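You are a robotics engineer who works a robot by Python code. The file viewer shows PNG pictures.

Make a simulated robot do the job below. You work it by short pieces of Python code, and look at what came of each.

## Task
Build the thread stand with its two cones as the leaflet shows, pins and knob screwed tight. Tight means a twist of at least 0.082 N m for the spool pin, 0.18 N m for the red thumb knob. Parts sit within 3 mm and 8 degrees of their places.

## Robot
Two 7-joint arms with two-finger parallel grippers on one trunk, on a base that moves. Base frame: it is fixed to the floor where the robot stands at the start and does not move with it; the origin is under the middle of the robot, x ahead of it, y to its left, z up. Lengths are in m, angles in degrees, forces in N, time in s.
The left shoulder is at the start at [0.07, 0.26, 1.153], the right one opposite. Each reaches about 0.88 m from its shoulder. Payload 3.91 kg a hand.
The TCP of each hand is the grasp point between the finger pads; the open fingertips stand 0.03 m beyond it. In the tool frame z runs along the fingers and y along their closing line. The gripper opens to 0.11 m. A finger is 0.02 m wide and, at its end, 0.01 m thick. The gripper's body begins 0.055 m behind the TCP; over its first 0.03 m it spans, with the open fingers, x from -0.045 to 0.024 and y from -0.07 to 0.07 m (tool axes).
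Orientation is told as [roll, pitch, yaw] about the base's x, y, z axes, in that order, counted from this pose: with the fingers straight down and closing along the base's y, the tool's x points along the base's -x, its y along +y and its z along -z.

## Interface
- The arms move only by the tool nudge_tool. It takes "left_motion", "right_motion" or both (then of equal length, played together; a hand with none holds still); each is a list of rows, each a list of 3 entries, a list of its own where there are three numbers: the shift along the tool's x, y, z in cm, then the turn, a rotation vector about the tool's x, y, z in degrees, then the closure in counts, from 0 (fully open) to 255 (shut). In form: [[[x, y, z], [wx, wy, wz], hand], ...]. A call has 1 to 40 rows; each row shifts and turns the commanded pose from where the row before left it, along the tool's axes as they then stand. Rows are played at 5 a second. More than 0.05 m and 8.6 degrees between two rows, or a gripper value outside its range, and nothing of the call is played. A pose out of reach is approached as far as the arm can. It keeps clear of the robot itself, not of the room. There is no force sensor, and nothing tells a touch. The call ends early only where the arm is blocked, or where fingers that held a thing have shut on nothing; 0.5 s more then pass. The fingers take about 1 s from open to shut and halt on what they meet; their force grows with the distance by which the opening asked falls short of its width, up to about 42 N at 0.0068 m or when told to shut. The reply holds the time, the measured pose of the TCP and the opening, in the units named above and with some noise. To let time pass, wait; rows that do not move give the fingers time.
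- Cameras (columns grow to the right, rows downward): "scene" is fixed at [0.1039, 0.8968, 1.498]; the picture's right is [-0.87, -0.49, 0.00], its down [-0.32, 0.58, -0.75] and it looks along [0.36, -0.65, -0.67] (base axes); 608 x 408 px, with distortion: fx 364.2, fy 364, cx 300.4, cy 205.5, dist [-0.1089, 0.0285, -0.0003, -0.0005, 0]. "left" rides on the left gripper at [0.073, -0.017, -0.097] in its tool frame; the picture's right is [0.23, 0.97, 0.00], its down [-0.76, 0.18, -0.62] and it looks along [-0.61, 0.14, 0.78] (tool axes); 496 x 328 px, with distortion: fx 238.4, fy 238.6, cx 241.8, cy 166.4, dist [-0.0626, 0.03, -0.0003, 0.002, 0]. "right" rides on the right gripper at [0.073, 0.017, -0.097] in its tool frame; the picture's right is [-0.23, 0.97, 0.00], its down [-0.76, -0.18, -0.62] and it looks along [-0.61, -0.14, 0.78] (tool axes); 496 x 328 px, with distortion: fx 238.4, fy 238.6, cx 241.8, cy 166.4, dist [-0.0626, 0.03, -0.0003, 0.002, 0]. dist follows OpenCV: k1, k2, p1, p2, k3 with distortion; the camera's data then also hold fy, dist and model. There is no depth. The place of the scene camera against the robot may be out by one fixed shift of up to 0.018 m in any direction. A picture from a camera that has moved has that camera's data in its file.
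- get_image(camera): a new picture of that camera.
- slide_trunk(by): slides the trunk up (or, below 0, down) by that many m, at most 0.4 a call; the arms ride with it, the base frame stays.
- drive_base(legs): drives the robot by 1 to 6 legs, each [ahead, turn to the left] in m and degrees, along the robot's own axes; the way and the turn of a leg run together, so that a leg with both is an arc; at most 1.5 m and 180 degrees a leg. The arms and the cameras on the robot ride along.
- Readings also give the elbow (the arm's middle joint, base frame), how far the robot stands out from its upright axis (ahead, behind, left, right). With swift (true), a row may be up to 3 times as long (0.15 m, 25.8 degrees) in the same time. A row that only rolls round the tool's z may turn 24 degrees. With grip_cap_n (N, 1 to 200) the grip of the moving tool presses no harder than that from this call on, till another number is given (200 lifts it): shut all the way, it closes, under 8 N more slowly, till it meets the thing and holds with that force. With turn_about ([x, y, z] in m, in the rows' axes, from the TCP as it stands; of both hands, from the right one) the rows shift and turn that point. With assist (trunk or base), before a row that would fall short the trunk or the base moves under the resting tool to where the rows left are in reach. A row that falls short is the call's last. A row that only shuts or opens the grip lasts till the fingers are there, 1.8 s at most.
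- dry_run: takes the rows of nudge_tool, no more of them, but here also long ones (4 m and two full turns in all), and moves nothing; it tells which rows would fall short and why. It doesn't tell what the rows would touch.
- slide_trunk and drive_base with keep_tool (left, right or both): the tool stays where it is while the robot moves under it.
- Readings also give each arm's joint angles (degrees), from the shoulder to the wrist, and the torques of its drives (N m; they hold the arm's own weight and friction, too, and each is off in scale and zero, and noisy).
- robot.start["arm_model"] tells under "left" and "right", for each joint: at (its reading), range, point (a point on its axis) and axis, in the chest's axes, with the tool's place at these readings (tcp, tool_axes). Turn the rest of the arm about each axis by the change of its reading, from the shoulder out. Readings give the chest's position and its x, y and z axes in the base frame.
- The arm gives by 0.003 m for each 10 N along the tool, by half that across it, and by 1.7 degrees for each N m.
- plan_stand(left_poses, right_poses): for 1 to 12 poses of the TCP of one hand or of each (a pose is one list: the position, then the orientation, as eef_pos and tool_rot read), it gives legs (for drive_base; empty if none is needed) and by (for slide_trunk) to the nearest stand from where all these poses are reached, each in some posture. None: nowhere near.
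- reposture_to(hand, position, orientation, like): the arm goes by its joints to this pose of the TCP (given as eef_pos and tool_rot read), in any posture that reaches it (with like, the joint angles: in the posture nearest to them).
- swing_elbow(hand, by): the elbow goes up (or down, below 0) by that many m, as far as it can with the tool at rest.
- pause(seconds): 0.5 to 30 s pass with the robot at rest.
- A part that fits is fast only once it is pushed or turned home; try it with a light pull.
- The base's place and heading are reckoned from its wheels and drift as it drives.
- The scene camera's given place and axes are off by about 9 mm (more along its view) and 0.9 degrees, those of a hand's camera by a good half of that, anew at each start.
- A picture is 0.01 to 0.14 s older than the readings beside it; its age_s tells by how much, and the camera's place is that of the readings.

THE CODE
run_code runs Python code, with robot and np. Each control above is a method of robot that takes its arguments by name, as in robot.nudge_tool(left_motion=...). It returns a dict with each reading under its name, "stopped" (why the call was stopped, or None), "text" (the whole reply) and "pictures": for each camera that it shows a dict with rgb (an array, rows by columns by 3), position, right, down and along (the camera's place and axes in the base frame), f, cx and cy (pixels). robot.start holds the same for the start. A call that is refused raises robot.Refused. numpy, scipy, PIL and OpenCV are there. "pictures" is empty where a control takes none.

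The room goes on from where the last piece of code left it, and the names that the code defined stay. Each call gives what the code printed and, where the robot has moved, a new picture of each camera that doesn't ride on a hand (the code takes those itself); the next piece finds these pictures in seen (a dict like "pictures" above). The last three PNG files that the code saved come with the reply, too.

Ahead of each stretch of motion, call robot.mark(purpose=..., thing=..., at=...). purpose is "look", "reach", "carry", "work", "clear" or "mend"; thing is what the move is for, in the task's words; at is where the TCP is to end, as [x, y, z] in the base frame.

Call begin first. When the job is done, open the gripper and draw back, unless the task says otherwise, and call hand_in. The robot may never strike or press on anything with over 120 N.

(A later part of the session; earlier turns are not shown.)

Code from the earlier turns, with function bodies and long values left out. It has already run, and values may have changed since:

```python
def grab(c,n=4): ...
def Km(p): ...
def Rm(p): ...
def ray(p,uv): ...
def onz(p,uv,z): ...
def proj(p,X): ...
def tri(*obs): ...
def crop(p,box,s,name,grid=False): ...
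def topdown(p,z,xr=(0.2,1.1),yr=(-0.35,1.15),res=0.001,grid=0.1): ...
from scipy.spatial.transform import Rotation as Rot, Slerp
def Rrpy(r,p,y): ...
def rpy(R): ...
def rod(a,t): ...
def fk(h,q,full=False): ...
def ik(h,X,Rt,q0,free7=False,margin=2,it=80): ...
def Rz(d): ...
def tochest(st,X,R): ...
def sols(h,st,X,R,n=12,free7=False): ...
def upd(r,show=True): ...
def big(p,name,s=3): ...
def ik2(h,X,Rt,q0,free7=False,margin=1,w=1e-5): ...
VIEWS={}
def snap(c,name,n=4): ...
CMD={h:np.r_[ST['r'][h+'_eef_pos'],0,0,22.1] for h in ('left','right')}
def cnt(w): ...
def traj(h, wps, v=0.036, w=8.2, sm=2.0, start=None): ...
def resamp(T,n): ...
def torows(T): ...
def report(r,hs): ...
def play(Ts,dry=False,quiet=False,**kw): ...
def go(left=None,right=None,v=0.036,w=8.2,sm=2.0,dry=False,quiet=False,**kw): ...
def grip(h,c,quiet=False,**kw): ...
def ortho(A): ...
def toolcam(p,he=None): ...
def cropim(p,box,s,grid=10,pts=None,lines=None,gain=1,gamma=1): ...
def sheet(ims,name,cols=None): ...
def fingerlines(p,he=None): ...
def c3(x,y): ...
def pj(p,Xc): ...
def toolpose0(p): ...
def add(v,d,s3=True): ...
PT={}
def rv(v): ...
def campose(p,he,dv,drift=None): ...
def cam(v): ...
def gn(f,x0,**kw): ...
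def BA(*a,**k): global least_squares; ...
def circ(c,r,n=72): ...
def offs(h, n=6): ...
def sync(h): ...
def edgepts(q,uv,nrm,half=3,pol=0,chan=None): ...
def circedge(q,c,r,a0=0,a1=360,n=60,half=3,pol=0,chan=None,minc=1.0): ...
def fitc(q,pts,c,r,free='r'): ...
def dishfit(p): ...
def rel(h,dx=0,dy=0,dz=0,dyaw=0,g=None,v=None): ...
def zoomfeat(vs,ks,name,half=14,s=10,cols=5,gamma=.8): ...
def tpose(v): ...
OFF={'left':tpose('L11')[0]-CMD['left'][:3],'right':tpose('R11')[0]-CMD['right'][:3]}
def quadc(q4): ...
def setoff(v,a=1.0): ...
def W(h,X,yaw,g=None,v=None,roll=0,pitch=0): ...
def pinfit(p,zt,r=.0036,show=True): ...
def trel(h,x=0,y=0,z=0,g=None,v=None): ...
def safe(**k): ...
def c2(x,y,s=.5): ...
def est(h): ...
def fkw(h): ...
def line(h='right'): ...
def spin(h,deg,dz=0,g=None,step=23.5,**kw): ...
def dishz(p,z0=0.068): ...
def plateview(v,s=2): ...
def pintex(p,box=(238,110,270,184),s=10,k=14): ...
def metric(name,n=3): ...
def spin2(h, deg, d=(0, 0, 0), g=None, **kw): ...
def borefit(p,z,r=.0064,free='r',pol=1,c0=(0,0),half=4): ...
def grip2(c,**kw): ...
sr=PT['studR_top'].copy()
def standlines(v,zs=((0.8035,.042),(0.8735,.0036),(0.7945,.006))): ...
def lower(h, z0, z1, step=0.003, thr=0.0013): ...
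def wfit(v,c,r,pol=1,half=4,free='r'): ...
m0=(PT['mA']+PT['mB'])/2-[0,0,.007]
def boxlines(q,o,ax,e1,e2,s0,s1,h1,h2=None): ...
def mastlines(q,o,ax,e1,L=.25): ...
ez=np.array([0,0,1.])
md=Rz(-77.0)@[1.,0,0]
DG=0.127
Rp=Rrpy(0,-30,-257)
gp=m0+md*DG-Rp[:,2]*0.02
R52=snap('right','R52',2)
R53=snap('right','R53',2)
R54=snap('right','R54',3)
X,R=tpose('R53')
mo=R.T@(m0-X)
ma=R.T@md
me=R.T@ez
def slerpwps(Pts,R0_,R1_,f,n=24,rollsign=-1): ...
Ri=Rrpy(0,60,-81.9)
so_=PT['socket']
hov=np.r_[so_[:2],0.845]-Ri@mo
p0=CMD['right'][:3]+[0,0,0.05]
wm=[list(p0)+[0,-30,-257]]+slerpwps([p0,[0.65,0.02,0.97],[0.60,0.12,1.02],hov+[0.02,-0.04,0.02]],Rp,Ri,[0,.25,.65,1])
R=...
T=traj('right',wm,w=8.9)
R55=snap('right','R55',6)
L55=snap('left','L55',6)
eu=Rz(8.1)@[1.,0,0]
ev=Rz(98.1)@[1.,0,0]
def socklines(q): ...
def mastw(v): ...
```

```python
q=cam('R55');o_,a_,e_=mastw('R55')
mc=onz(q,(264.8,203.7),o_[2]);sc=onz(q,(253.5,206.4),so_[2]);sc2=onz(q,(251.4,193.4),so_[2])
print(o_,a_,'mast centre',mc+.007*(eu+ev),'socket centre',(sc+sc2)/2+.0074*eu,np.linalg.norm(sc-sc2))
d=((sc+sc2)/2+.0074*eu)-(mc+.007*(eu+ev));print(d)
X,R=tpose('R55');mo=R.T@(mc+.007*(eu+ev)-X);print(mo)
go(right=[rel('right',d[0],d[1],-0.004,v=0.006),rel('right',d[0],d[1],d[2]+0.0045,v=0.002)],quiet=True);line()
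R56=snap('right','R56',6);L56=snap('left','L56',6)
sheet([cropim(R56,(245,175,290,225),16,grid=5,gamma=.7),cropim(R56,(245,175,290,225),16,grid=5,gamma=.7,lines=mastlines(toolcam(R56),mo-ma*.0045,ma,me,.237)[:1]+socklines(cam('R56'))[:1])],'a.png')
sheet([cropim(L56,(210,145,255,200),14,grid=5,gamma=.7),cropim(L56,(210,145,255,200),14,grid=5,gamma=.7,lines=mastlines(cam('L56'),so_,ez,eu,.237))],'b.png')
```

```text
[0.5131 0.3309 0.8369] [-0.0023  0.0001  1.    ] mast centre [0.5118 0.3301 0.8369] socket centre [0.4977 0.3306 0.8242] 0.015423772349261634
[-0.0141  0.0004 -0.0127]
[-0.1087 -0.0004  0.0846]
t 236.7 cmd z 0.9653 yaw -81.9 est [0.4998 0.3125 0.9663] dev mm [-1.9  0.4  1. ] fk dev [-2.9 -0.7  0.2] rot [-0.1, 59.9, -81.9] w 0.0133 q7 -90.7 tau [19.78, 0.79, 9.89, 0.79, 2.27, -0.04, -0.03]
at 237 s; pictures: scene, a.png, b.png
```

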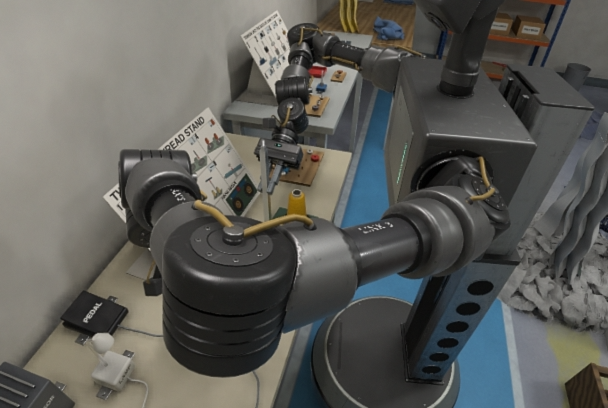

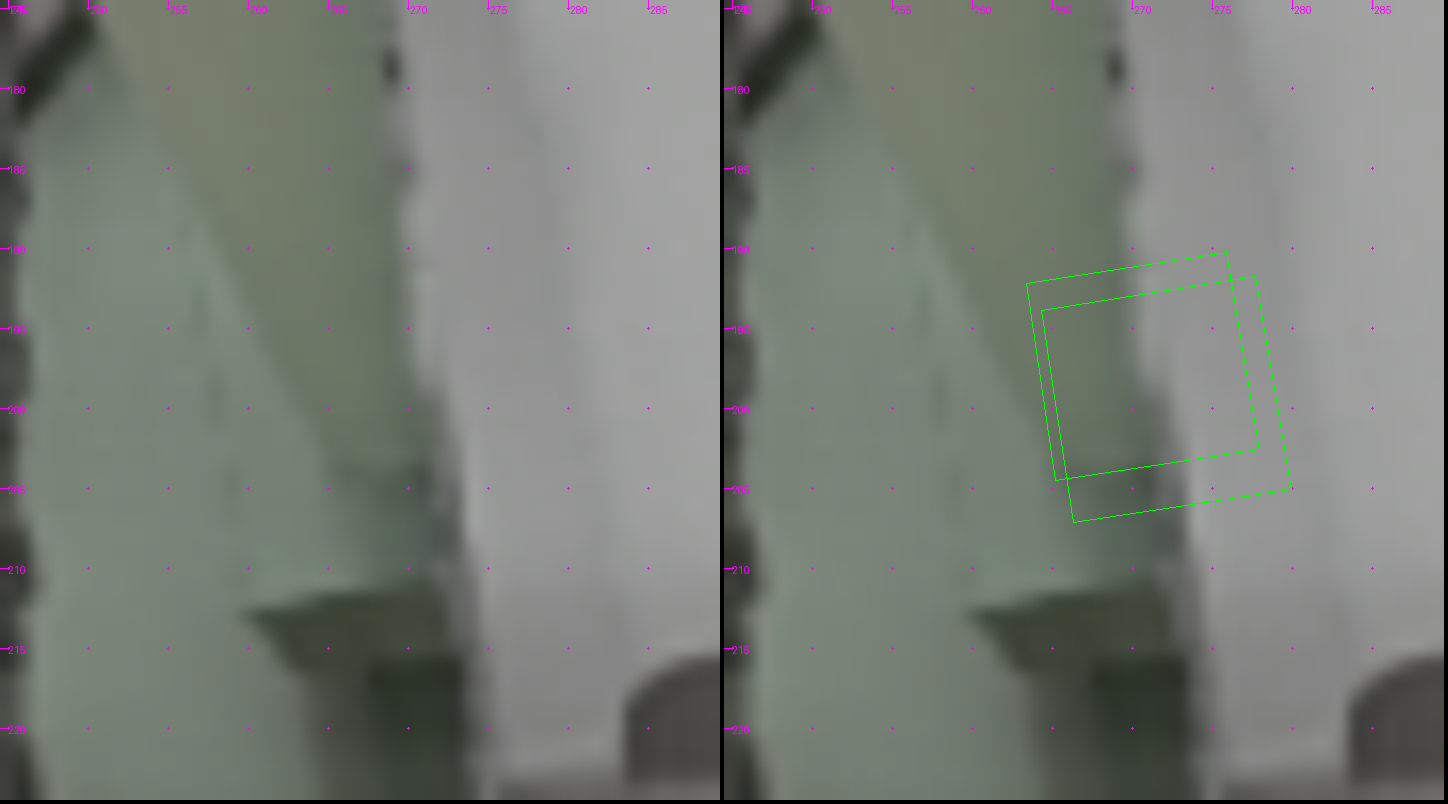

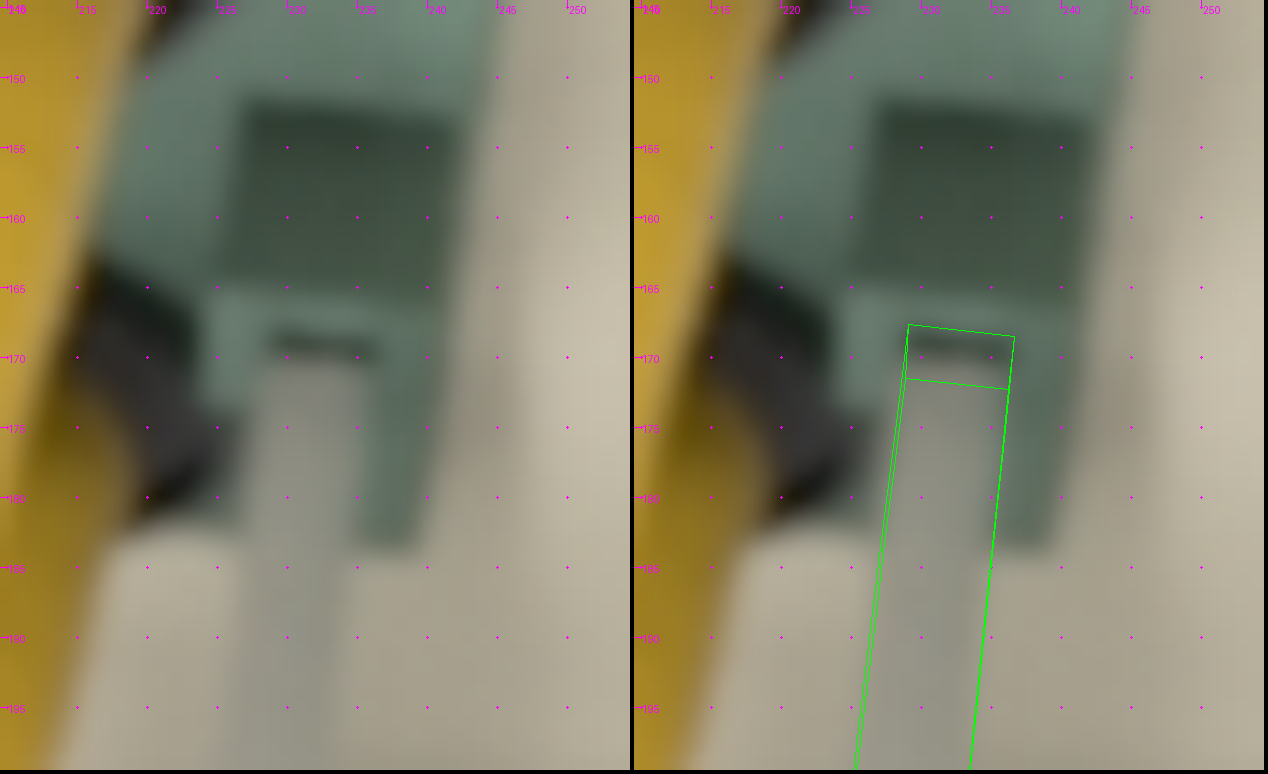

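```python
go(right=[rel('right',0.0002,0,-0.012,v=0.0025)],sm=1,quiet=True);line()
lag=(fkw('right')-CMD['right'][:3])[2]
if lag<0.0016:
    go(right=[rel('right',0,0,-0.018,v=0.004)],sm=1,quiet=True);line()
    if (fkw('right')-CMD['right'][:3])[2]<0.0016: lower('right',CMD['right'][2]-0.004,CMD['right'][2]-0.0121,step=0.004)
R57=snap('right','R57',4);L57=snap('left','L57',4)
sheet([cropim(R57,(240,165,295,235),11,grid=5,gamma=.7),cropim(L57,(210,145,255,200),14,grid=5,gamma=.7)],'a.png')
print(mastw('R57'))
```

```text
t 238.7 cmd z 0.9533 yaw -81.9 est [0.4997 0.3119 0.9544] dev mm [-2.1 -0.3  1.2] fk dev [-3.1 -1.3  0.8] rot [0.2, 60.3, -81.8] w 0.0133 q7 -93.6 tau [19.13, 1.46, 9.38, 1.8, 1.73, -0.05, 0.02]
t 240.2 cmd z 0.9353 yaw -81.9 est [0.5006 0.312  0.9347] dev mm [-1.2 -0.1 -0.6] fk dev [-3.  -0.8  1.2] rot [-0.1, 60.4, -81.9] w 0.0133 q7 -97.1 tau [20.15, 0.93, 8.9, 1.81, 1.63, -0.1, 0.02]
t 240.9 cmd z 0.9313 yaw -81.9 est [0.5002 0.3117 0.9323] dev mm [-1.7 -0.4  1.1] fk dev [-2.7 -1.   0.8] rot [0.0, 60.4, -81.8] w 0.0133 q7 -97.7 tau [18.75, 1.46, 8.36, 1.73, 1.52, -0.05, -0.25]
t 241.4 cmd z 0.9273 yaw -81.9 est [0.5003 0.3109 0.9323] dev mm [-1.5 -1.2  5.1] fk dev [-2.6 -0.9  5. ] rot [0.3, 60.5, -81.6] w 0.0133 q7 -98.2 tau [14.95, 1.98, 5.32, 0.07, -0.34, -0.23, 0.06]
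contact, lag 0.004723884619739049
(array([0.4974, 0.3309, 0.7961]), array([-0.0028, -0.01  ,  0.9999]), array([ 0.1391, -0.9902, -0.0096]))
at 241 s; pictures: scene, a.png
```

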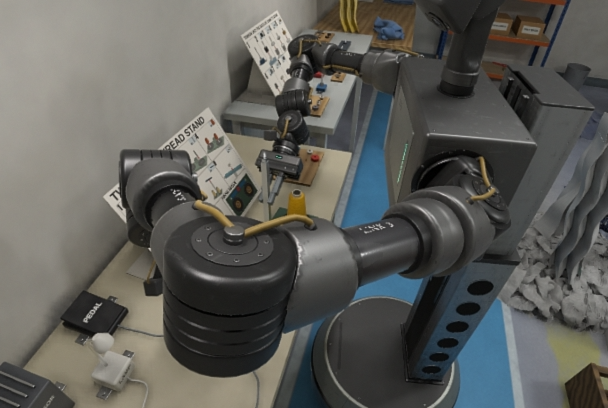

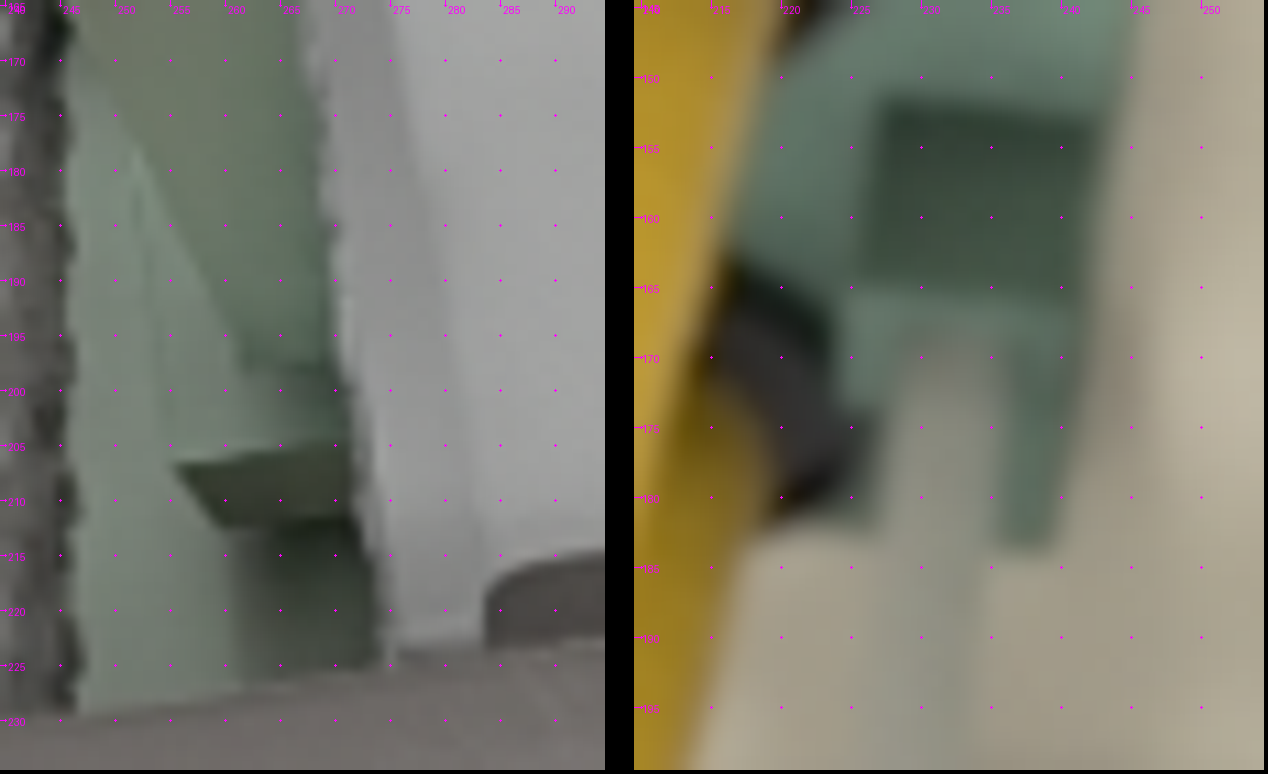

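```python
q=cam('R55')
def zonline(q,uv,xy):
    d=ray(q,uv)[0];o=q['position'];t=(np.array(xy)-o[:2])@d[:2]/(d[:2]@d[:2]);return (o+t*d)[2]
print('floor z',zonline(q,(255.2,199.6),sc2[:2]),'plate z',zonline(q,(252.3,218.0),onz(q,(248.3,213.9),so_[2])[:2]))
sheet([cropim(R55,(243,187,271,222),24,grid=5,gamma=.5),cropim(VIEWS['RA10'],(350,20,410,80),14,grid=5,gamma=.5)],'b.png')
robot.mark(purpose='work',thing='mast',at=[0.5,0.312,0.935])
go(right=[rel('right',0,0,0.9345-CMD['right'][2],v=0.003)],sm=1,quiet=True);line()
R58=snap('right','R58',4)
sheet([cropim(p,(240,165,295,235),11,grid=5,gamma=.7) for p in (R57,R58)],'a.png')
```

```text
floor z 0.7922283936192343 plate z 0.7940212320256997
t 242.4 cmd z 0.9345 yaw -81.9 est [0.5004 0.3114 0.9346] dev mm [-1.4 -0.8  0.1] fk dev [-2.6 -1.8  0.4] rot [0.0, 60.4, -81.9] w 0.0133 q7 -97.3 tau [19.43, 1.67, 9.66, 2.52, 1.93, -0.03, -0.04]
at 242 s; pictures: scene, b.png, a.png
```

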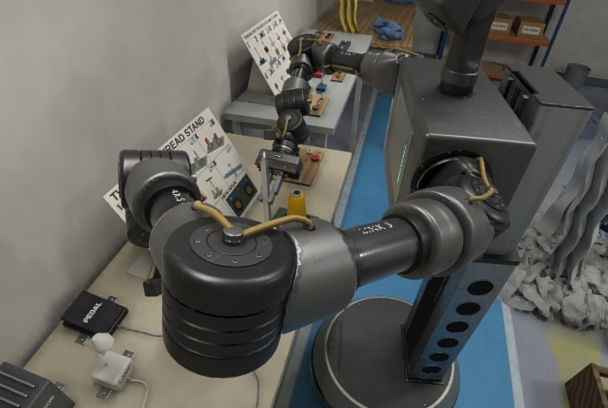

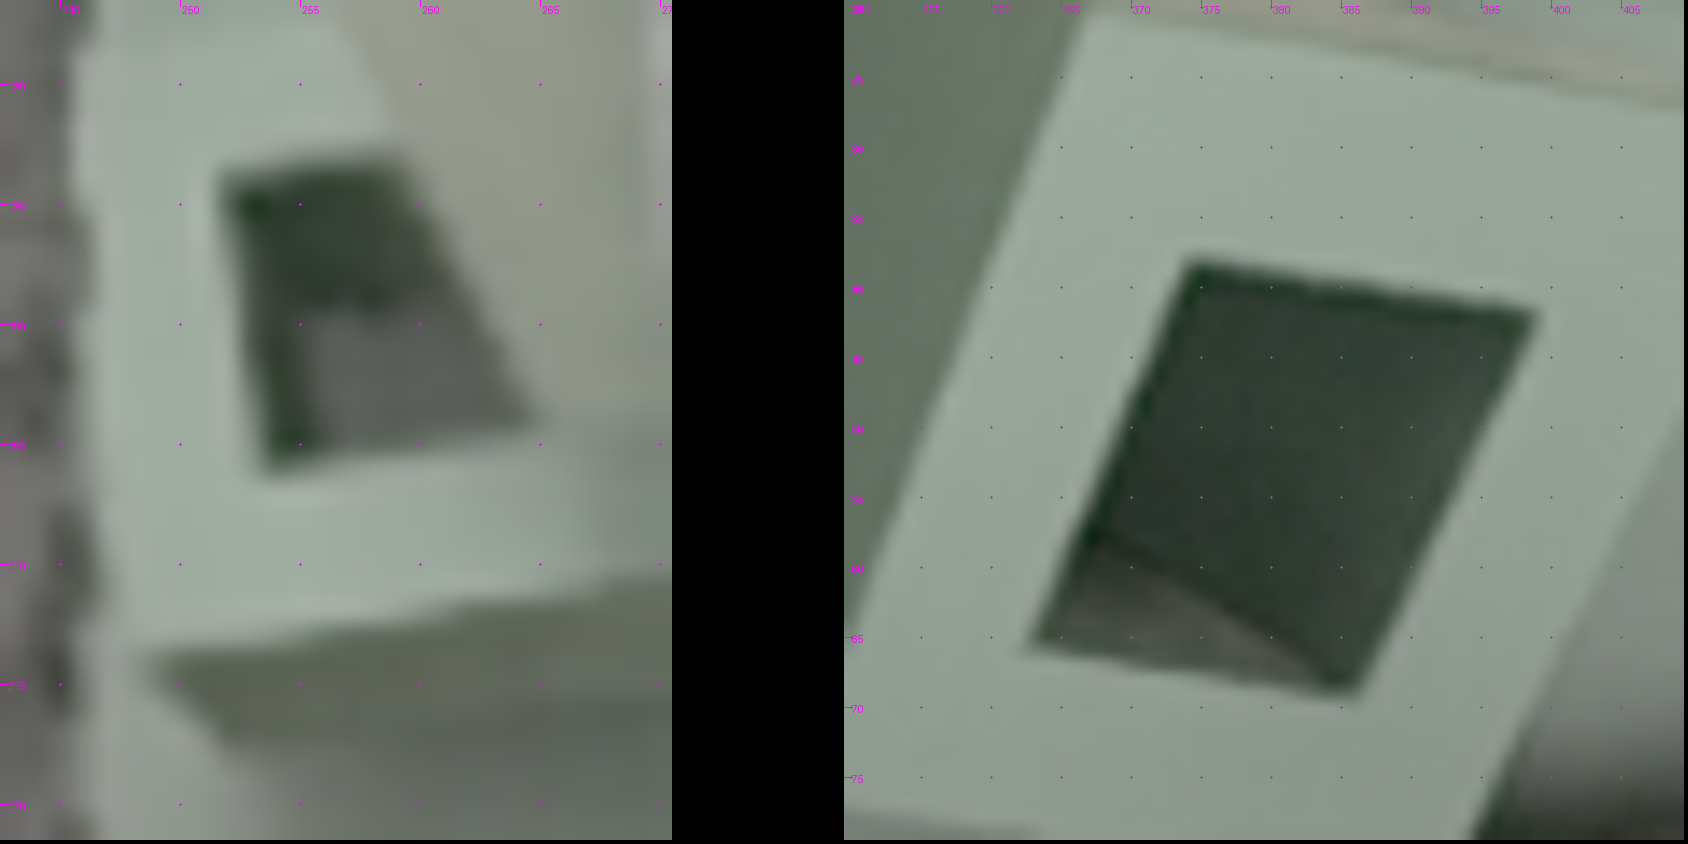

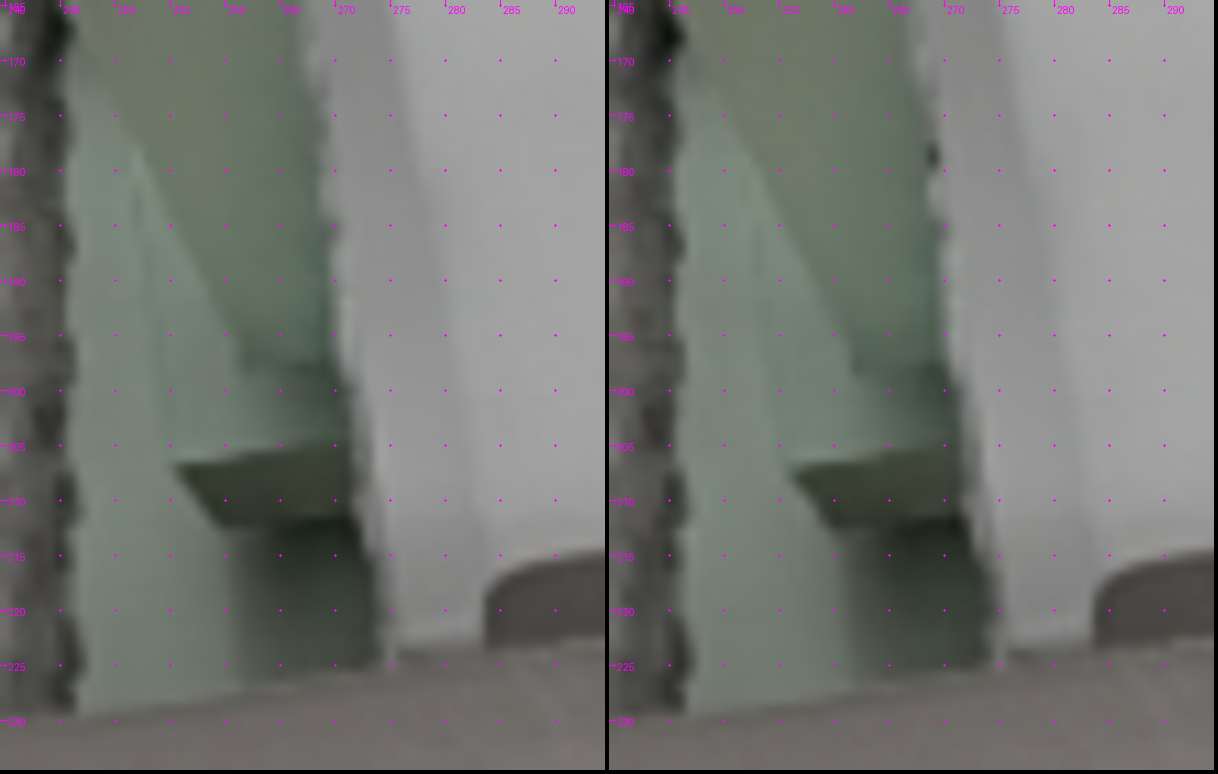

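```python
try:
    go(right=[rel('right',-0.0003,-0.0003,0.9245-CMD['right'][2],v=0.003)],sm=1,quiet=True);line()
except RuntimeError as e:
    print(e);sync('right');line()
R59=snap('right','R59',4);S59=grab('scene',4)
sheet([cropim(p,(240,165,295,235),11,grid=5,gamma=.7) for p in (R57,R59)],'a.png')
```

```text
t 243.7 cmd z 0.9245 yaw -81.9 est [0.5002 0.3104 0.9325] dev mm [-1.3 -1.4  8. ] fk dev [-2.5 -1.6  8.2] rot [0.4, 60.8, -81.5] w 0.0133 q7 -98.4 tau [13.86, 1.11, 3.28, 0.92, -1.2, -0.15, 0.1]
at 244 s; pictures: scene, a.png
```

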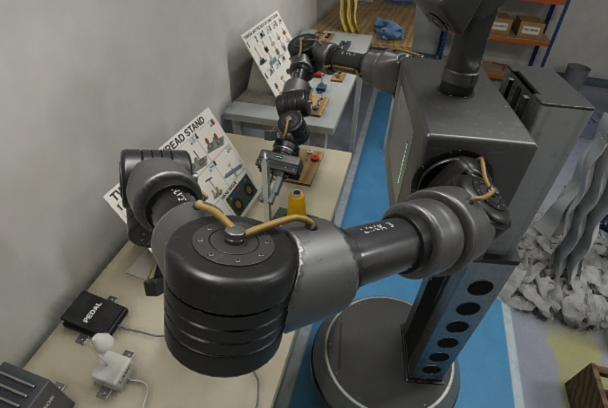

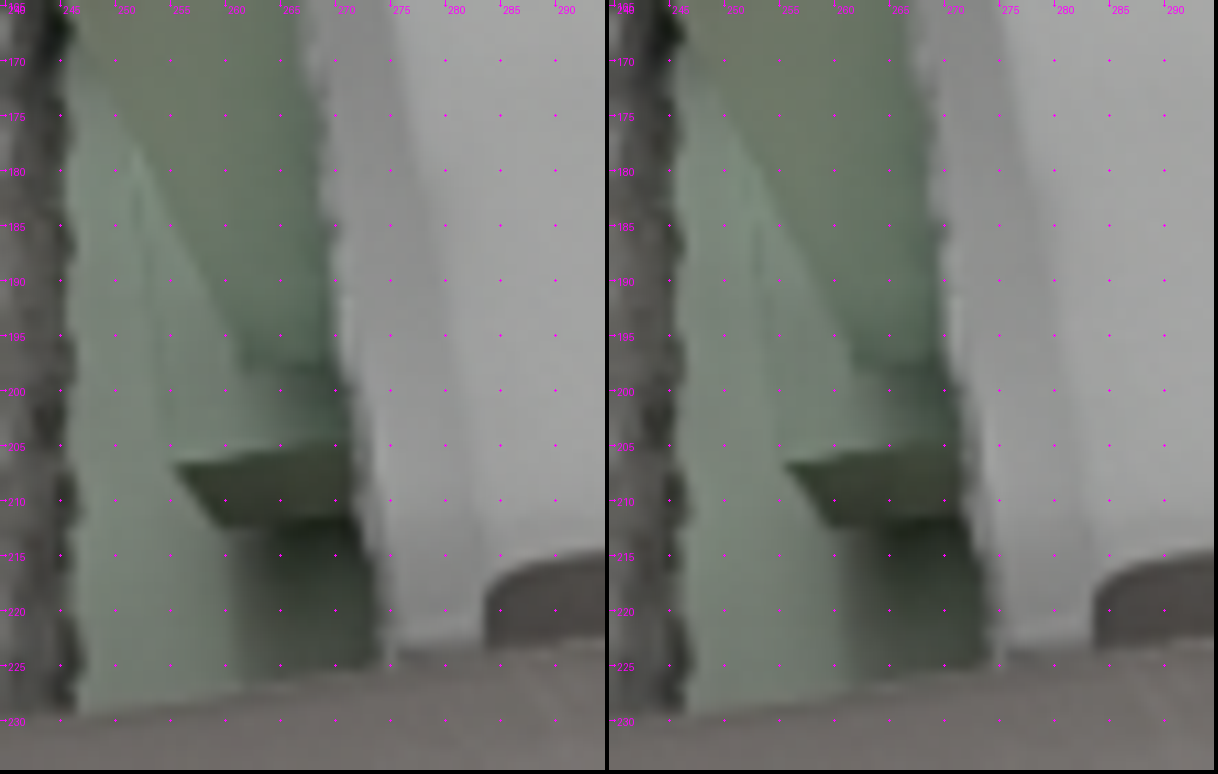

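```python
robot.mark(purpose='clear',thing='mast',at=[0.508,0.26,0.96])
go(right=[rel('right',0,-0.0004,0.9318-CMD['right'][2],g=cnt(0.014),v=0.008)],sm=0.5,quiet=True)
grip('right',cnt(0.036),quiet=True)
ah=PT['arm_hole'];ayaw=np.degrees(np.arctan2(*(PT['eyeR']-PT['eyeL'])[[1,0]]));print(ah,ayaw)
OFF['right']=np.array([-0.001,-0.001,0])
robot.mark(purpose='reach',thing='blue thread arm',at=[ah[0],ah[1],0.822])
safe(right=[trel('right',z=-0.055),[0.58,0.11,0.95,0,20,-79],W('right',[ah[0],ah[1],0.90],-77,cnt(0.04)),W('right',[ah[0],ah[1],0.85],-77,None,0.02)])
R60=snap('right','R60');L60=snap('left','L60',3);S60=snap('scene','S60',6)
big(R60,'a.png');zoomfeat(['R60'],['arm_hole','eyeR','knob','washer'],'b.png',half=18,s=12)
q=cam('S60');u=proj(q,so_+[0,0,.14]);print(u)
sheet([cropim(q,(u[0]-25,u[1]-55,u[0]+45,u[1]+45),9,grid=10,lines=ls) for ls in (None,mastlines(q,np.r_[so_[:2],0.794],ez,eu,.24))],'c.png')
```

```text
[ 0.6211 -0.0052  0.8058] -77.02913999240805
15 rows: every row is in reach
t 249.6 stopped None
right cmd [  0.6221  -0.0042   0.85     0.      -0.     -77.    ] err mm [-1.1 -2.  -0.3] deg [-0.1 -0.  -0.2] w 0.0392 
   q [106.7, 54.7, -123.7, 124.9, -68.3, -3.4, -103.9] tau [17.16, -3.4, 8.37, 0.05, 0.28, -0.16, 0.02] chest z 1.1533
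[264.9661 184.4009]
at 250 s; pictures: scene, a.png, b.png, c.png
```

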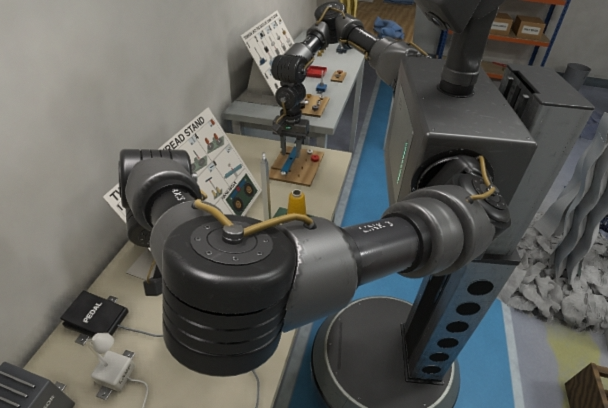

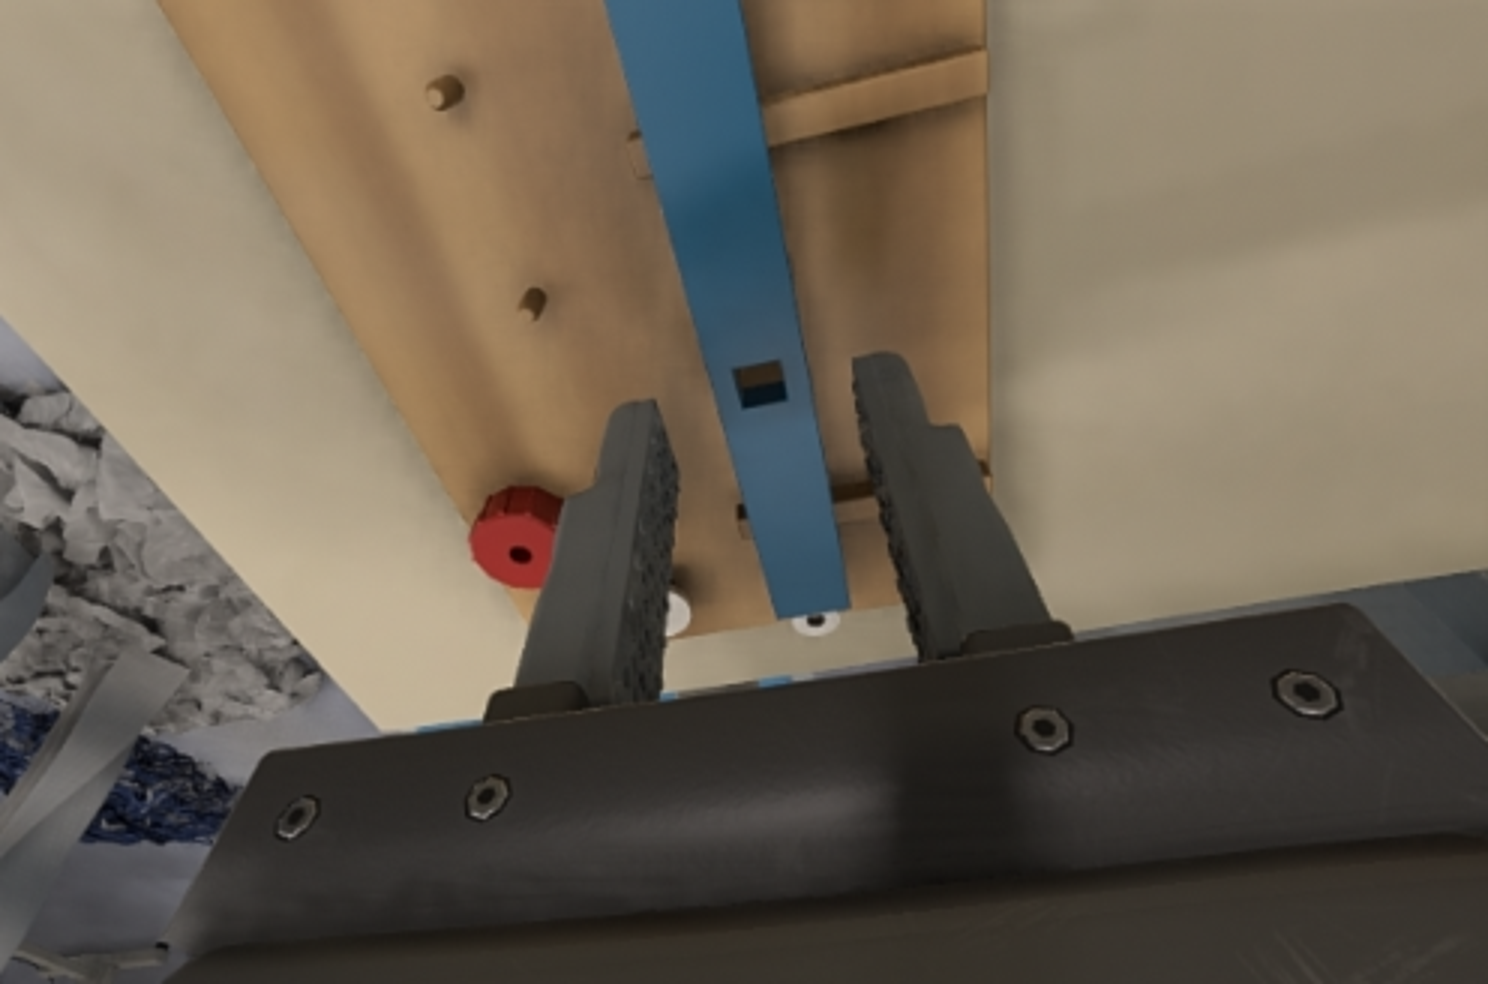

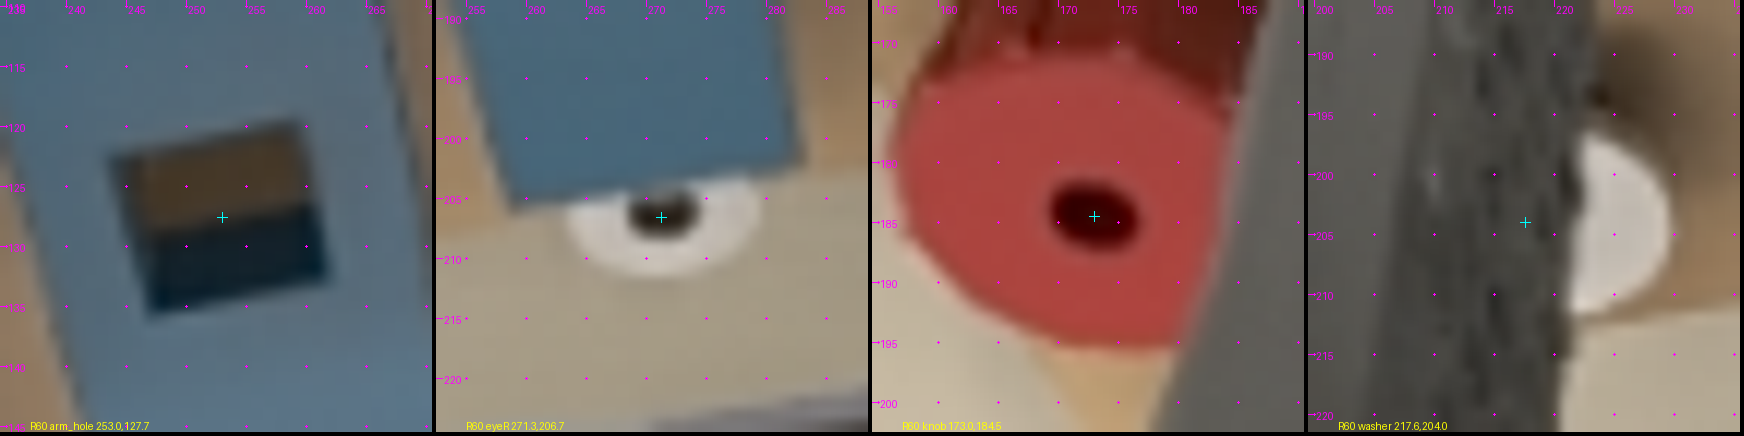

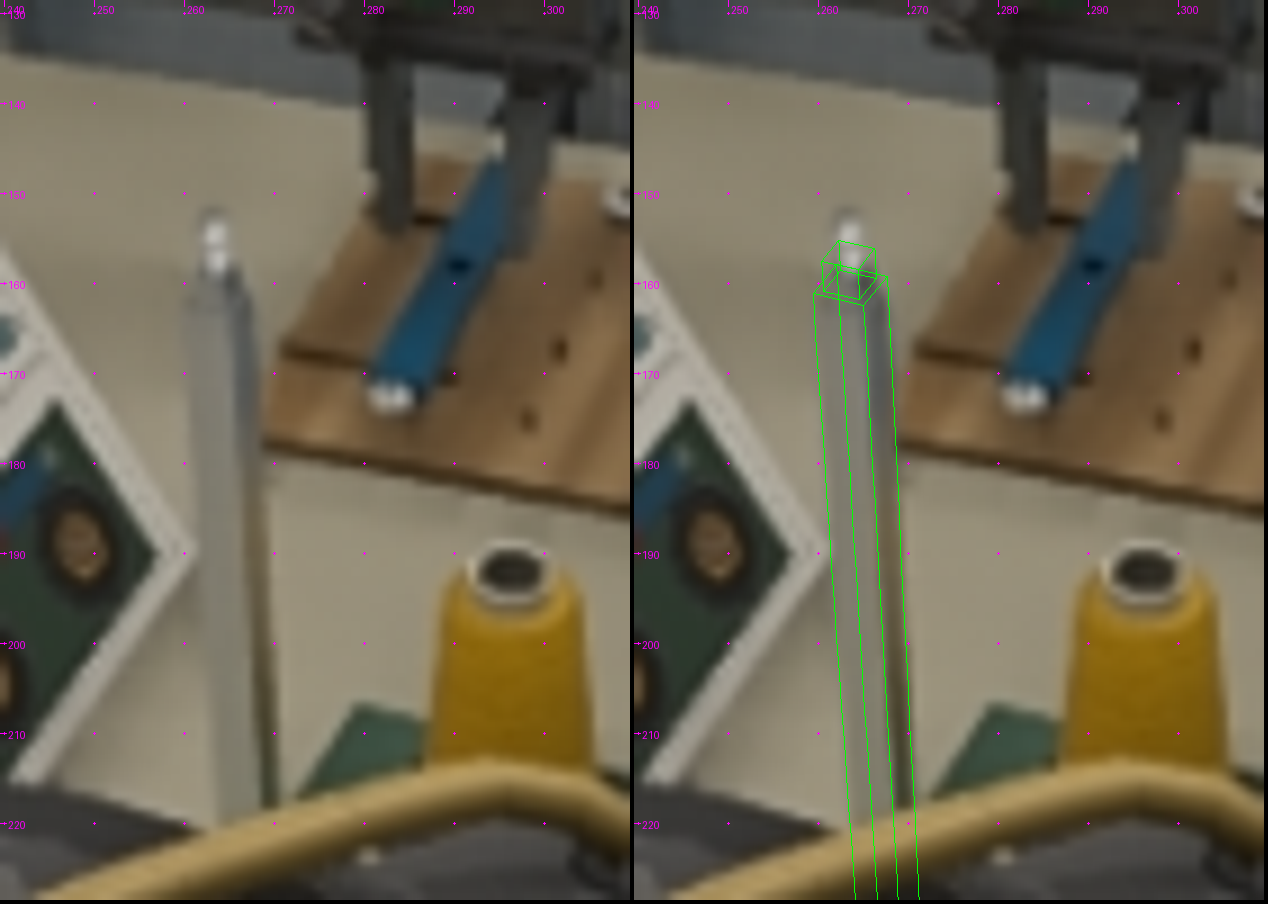

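```python
add('R60',dict(arm_hole=tuple(quadc([(243.3,122.4),(259.3,119.3),(262,133.1),(246.6,136.2)]))+(.25,),knob=(173,184.5,.3),eyeR=(271.4,206.3,.6)),False)
BA(show=['arm_hole','knob']);setoff('R60');ah=PT['arm_hole']
print(onz(cam('R60'),[(243.3,122.4),(259.3,119.3),(262,133.1),(246.6,136.2)],ah[2]))
go(right=[W('right',[ah[0],ah[1],0.8235],-76.85,cnt(0.031))],v=0.012,quiet=True);line()
grip('right',255,quiet=True);line()
R61=snap('right','R61',3)
mt=np.r_[so_[:2],1.059]
robot.mark(purpose='carry',thing='blue thread arm',at=[mt[0],mt[1],1.061])
safe(right=[rel('right',dz=0.06),W('right',mt+0.07*eu-0.15*ev+[0,0,0.02],-81),W('right',mt+0.033*eu-0.04*ev+[0,0,0.04],-81.8,None,0.025),W('right',mt+0.028*eu-0.012*ev+[0,0,0.038],-81.8,None,0.015)])
R62=snap('right','R62',6);line();big(R62,'a.png')
q=cam('R62');u=proj(q,mt);print(u)
sheet([cropim(q,(u[0]-20,u[1]-32,u[0]+25,u[1]+13),14,grid=5,lines=ls,gamma=.8) for ls in (None,mastlines(q,np.r_[so_[:2],0.793],ez,eu,.24)+[proj(q,circ(mt,.0022))])]+[cropim(p,(233,128,278,173),14,grid=5,gamma=.7) for p in (R61,R62)],'b.png',2)
```

```text
rms 0.5372908163069963 HE L [ 3.5  5.1 -4.9 -4.1 -2.2 -0.2] R [ 5.8 -6.4 -0.2 -0.3  3.6 -6.5] sd [0.2 0.2 0.5 1.1 1.5 1.4 0.2 0.1 0.5 0.7 1.1 0.8] geo [ 0.0095  0.03    0.0232 -0.0631  0.0249  0.0453] drift [ 0.0013 -0.0001 -0.0008]
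knob [ 0.5562 -0.0609  0.8018] [0.3 0.4 0.6]
arm_hole [ 0.6211 -0.0053  0.8059] [0.3 0.3 0.6]
  res L0 holderR_top [1.9 1.2]
  res R3 mtip [1.2 0.5]
OFF [-1.4  -1.22  0.17] rot err [-0.04 -0.1  -0.24]
[[ 0.6146 -0.0012  0.8059]
 [ 0.6251  0.0011  0.8059]
 [ 0.6274 -0.0094  0.8059]
 [ 0.6169 -0.0118  0.8059]]
t 250.9 cmd z 0.8233 yaw -76.8 est [ 0.6215 -0.0059  0.8235] dev mm [ 0.4 -0.7  0. ] fk dev [-2.3 -1.4 -0.5] rot [0.0, -0.2, -76.8] w 0.032 q7 -106.1 tau [18.22, -1.54, 8.31, 0.23, 0.31, -0.14, -0.01]
t 251.5 cmd z 0.8233 yaw -76.8 est [ 0.6216 -0.006   0.8234] dev mm [ 0.5 -0.8 -0.1] fk dev [-2.8 -1.6 -1.1] rot [0.0, -0.2, -76.8] w 0.0214 q7 -106.1 tau [18.0, -2.59, 7.88, 0.17, 0.23, -0.04, -0.02]
19 rows: every row is in reach
t 255.7 stopped None
right cmd [  0.5289   0.3224   1.0968   0.      -0.     -81.8   ] err mm [-0.3 -0.2  0.1] deg [ 0.1 -0.3 -0.2] w 0.0214 
   q [131.5, 4.7, -105.6, 102.8, -68.3, 37.3, -66.2] tau [20.02, 5.19, 7.76, -4.6, 0.3, -0.15, 0.01] chest z 1.1524
t 255.7 cmd z 1.0968 yaw -81.8 est [0.5284 0.3225 1.0975] dev mm [0.9 1.3 0.5] fk dev [-2.7 -0.8  1. ] rot [0.3, 0.1, -82.0] w 0.0214 q7 -66.2 tau [20.02, 5.19, 7.76, -4.6, 0.3, -0.15, 0.01]
[204.9339 127.2741]
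at 256 s; pictures: scene, a.png, b.png
```

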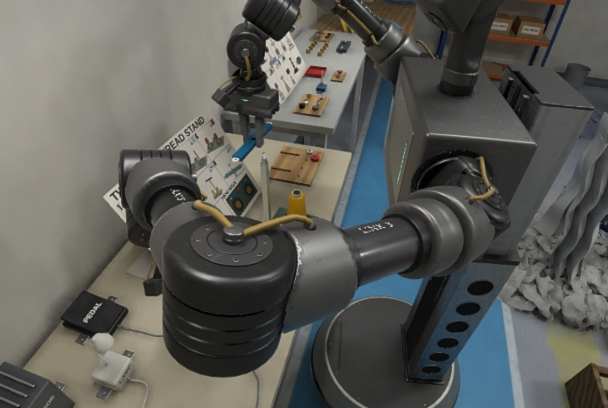

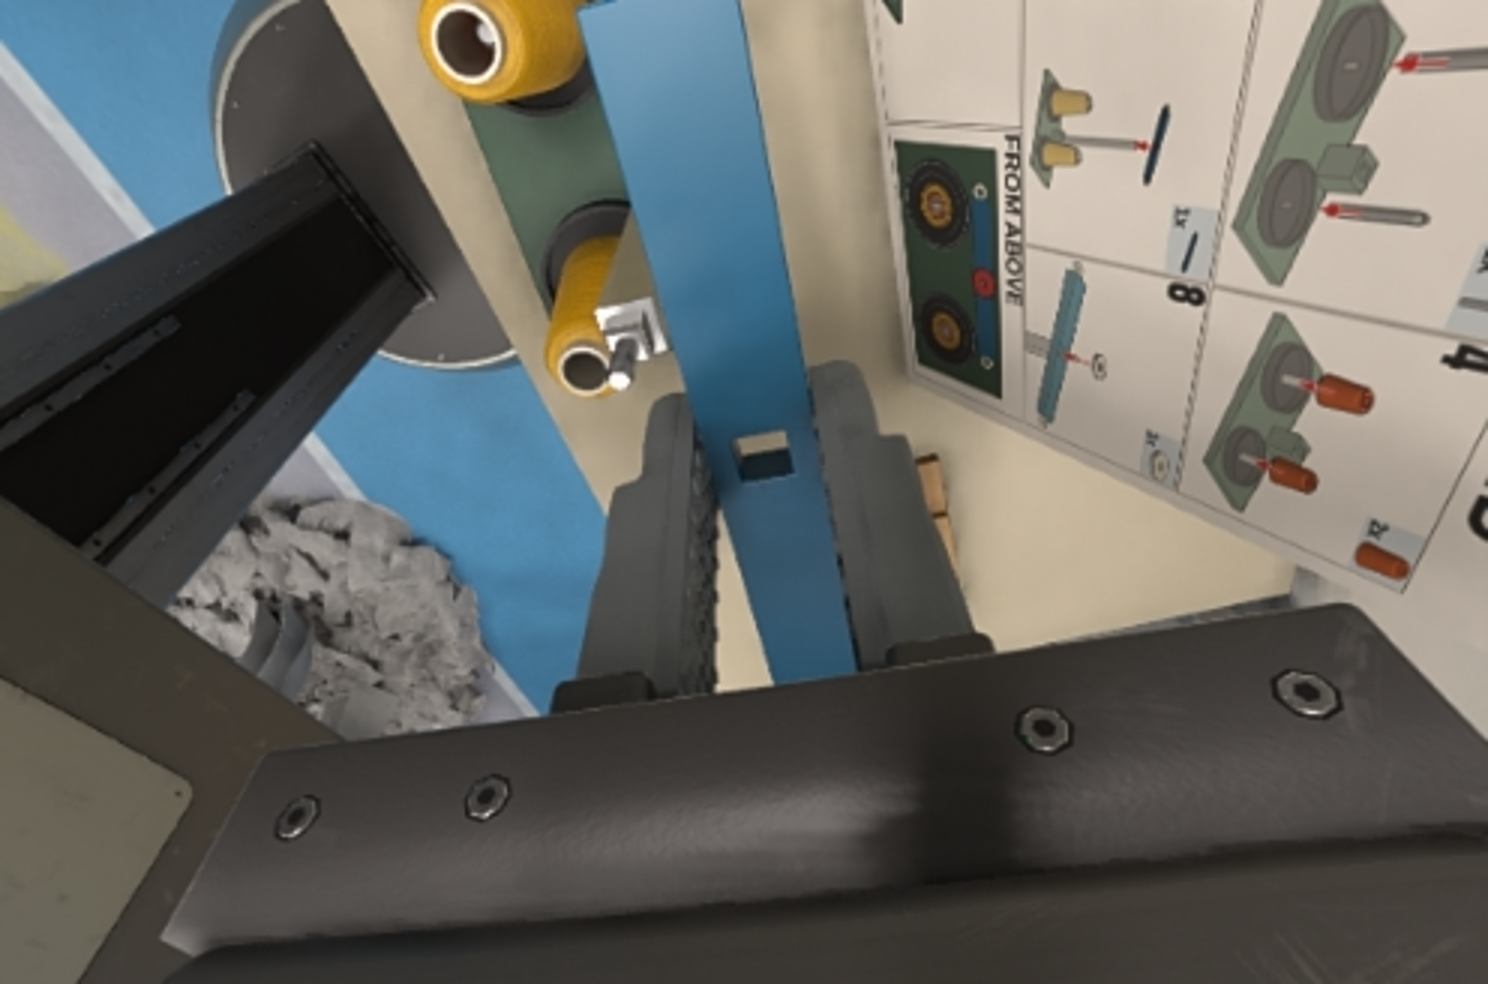

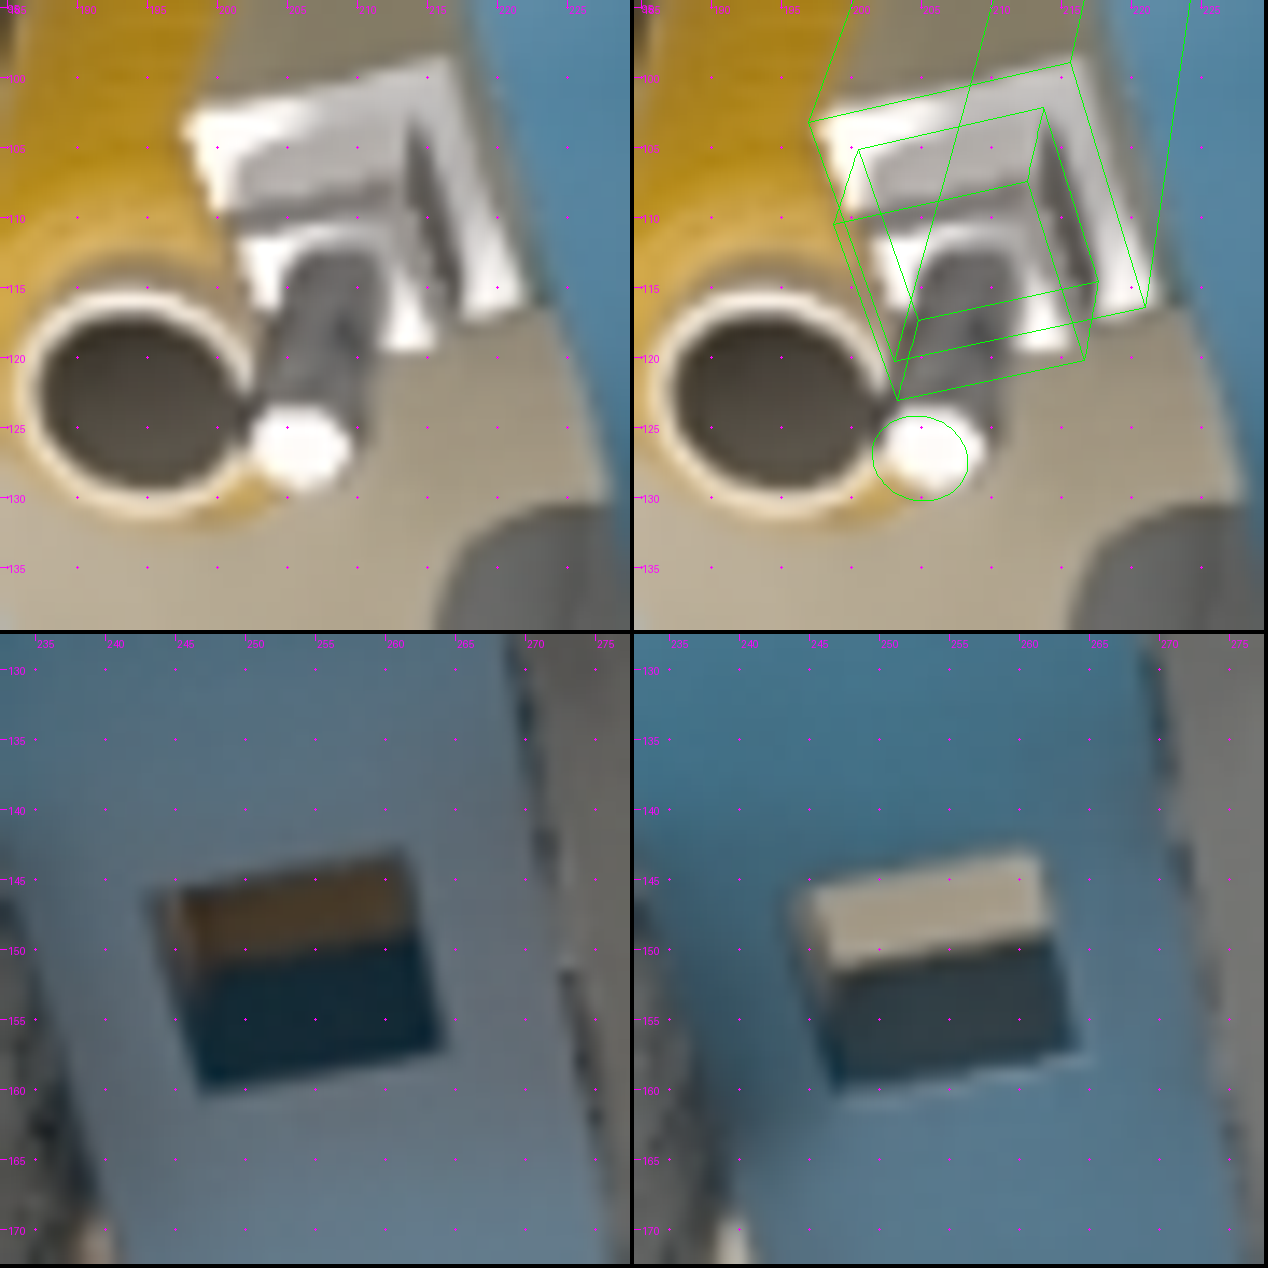

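```python
hc=onz(toolcam(R62),quadc([(242.6,145.9),(261.3,142.6),(264.3,157.4),(246.7,160.6)]),0.0176);print(hc)
X,R=tpose('R62');tip=onz(cam('R62'),(206.0,126.5),1.0585);d=tip-(X+R@hc);print(tip,d)
sh=onz(cam('R62'),[(197.2,102.9),(216.4,98.4),(221.9,116.4)],1.033);print(sh,np.linalg.norm(sh[0]-sh[1]),np.linalg.norm(sh[2]-sh[1]),np.degrees(np.arctan2(*(sh[1]-sh[0])[[1,0]])),np.degrees(np.arctan2(*(sh[1]-sh[2])[[1,0]])))
go(right=[rel('right',d[0],d[1],-0.004,v=0.012),rel('right',d[0],d[1],d[2],v=0.004)],quiet=True);line()
R63=snap('right','R63',4)
cropim(R63,(233,128,278,173),20,grid=5,gamma=.7,pts=[proj(toolcam(R63),hc)]).save('a.png');print(proj(toolcam(R63),hc))
```

```text
[-0.0008 -0.0003  0.0176]
[0.4988 0.3293 1.0585] [-0.0295  0.0076 -0.0214]
[[0.4904 0.3353 1.033 ]
 [0.5046 0.3374 1.033 ]
 [0.5067 0.3231 1.033 ]] 0.014404633720972629 0.014384162626402713 8.40544745154236 98.21327467815193
t 258.0 cmd z 1.0754 yaw -81.8 est [0.4987 0.3288 1.0762] dev mm [0.7 0.  0.6] fk dev [-2.7 -1.4  0.7] rot [0.0, 0.0, -82.0] w 0.0214 q7 -59.2 tau [19.25, 4.66, 7.68, -4.62, 0.19, -0.01, -0.04]
[253.8063 151.8388]
at 258 s; pictures: scene, a.png
```

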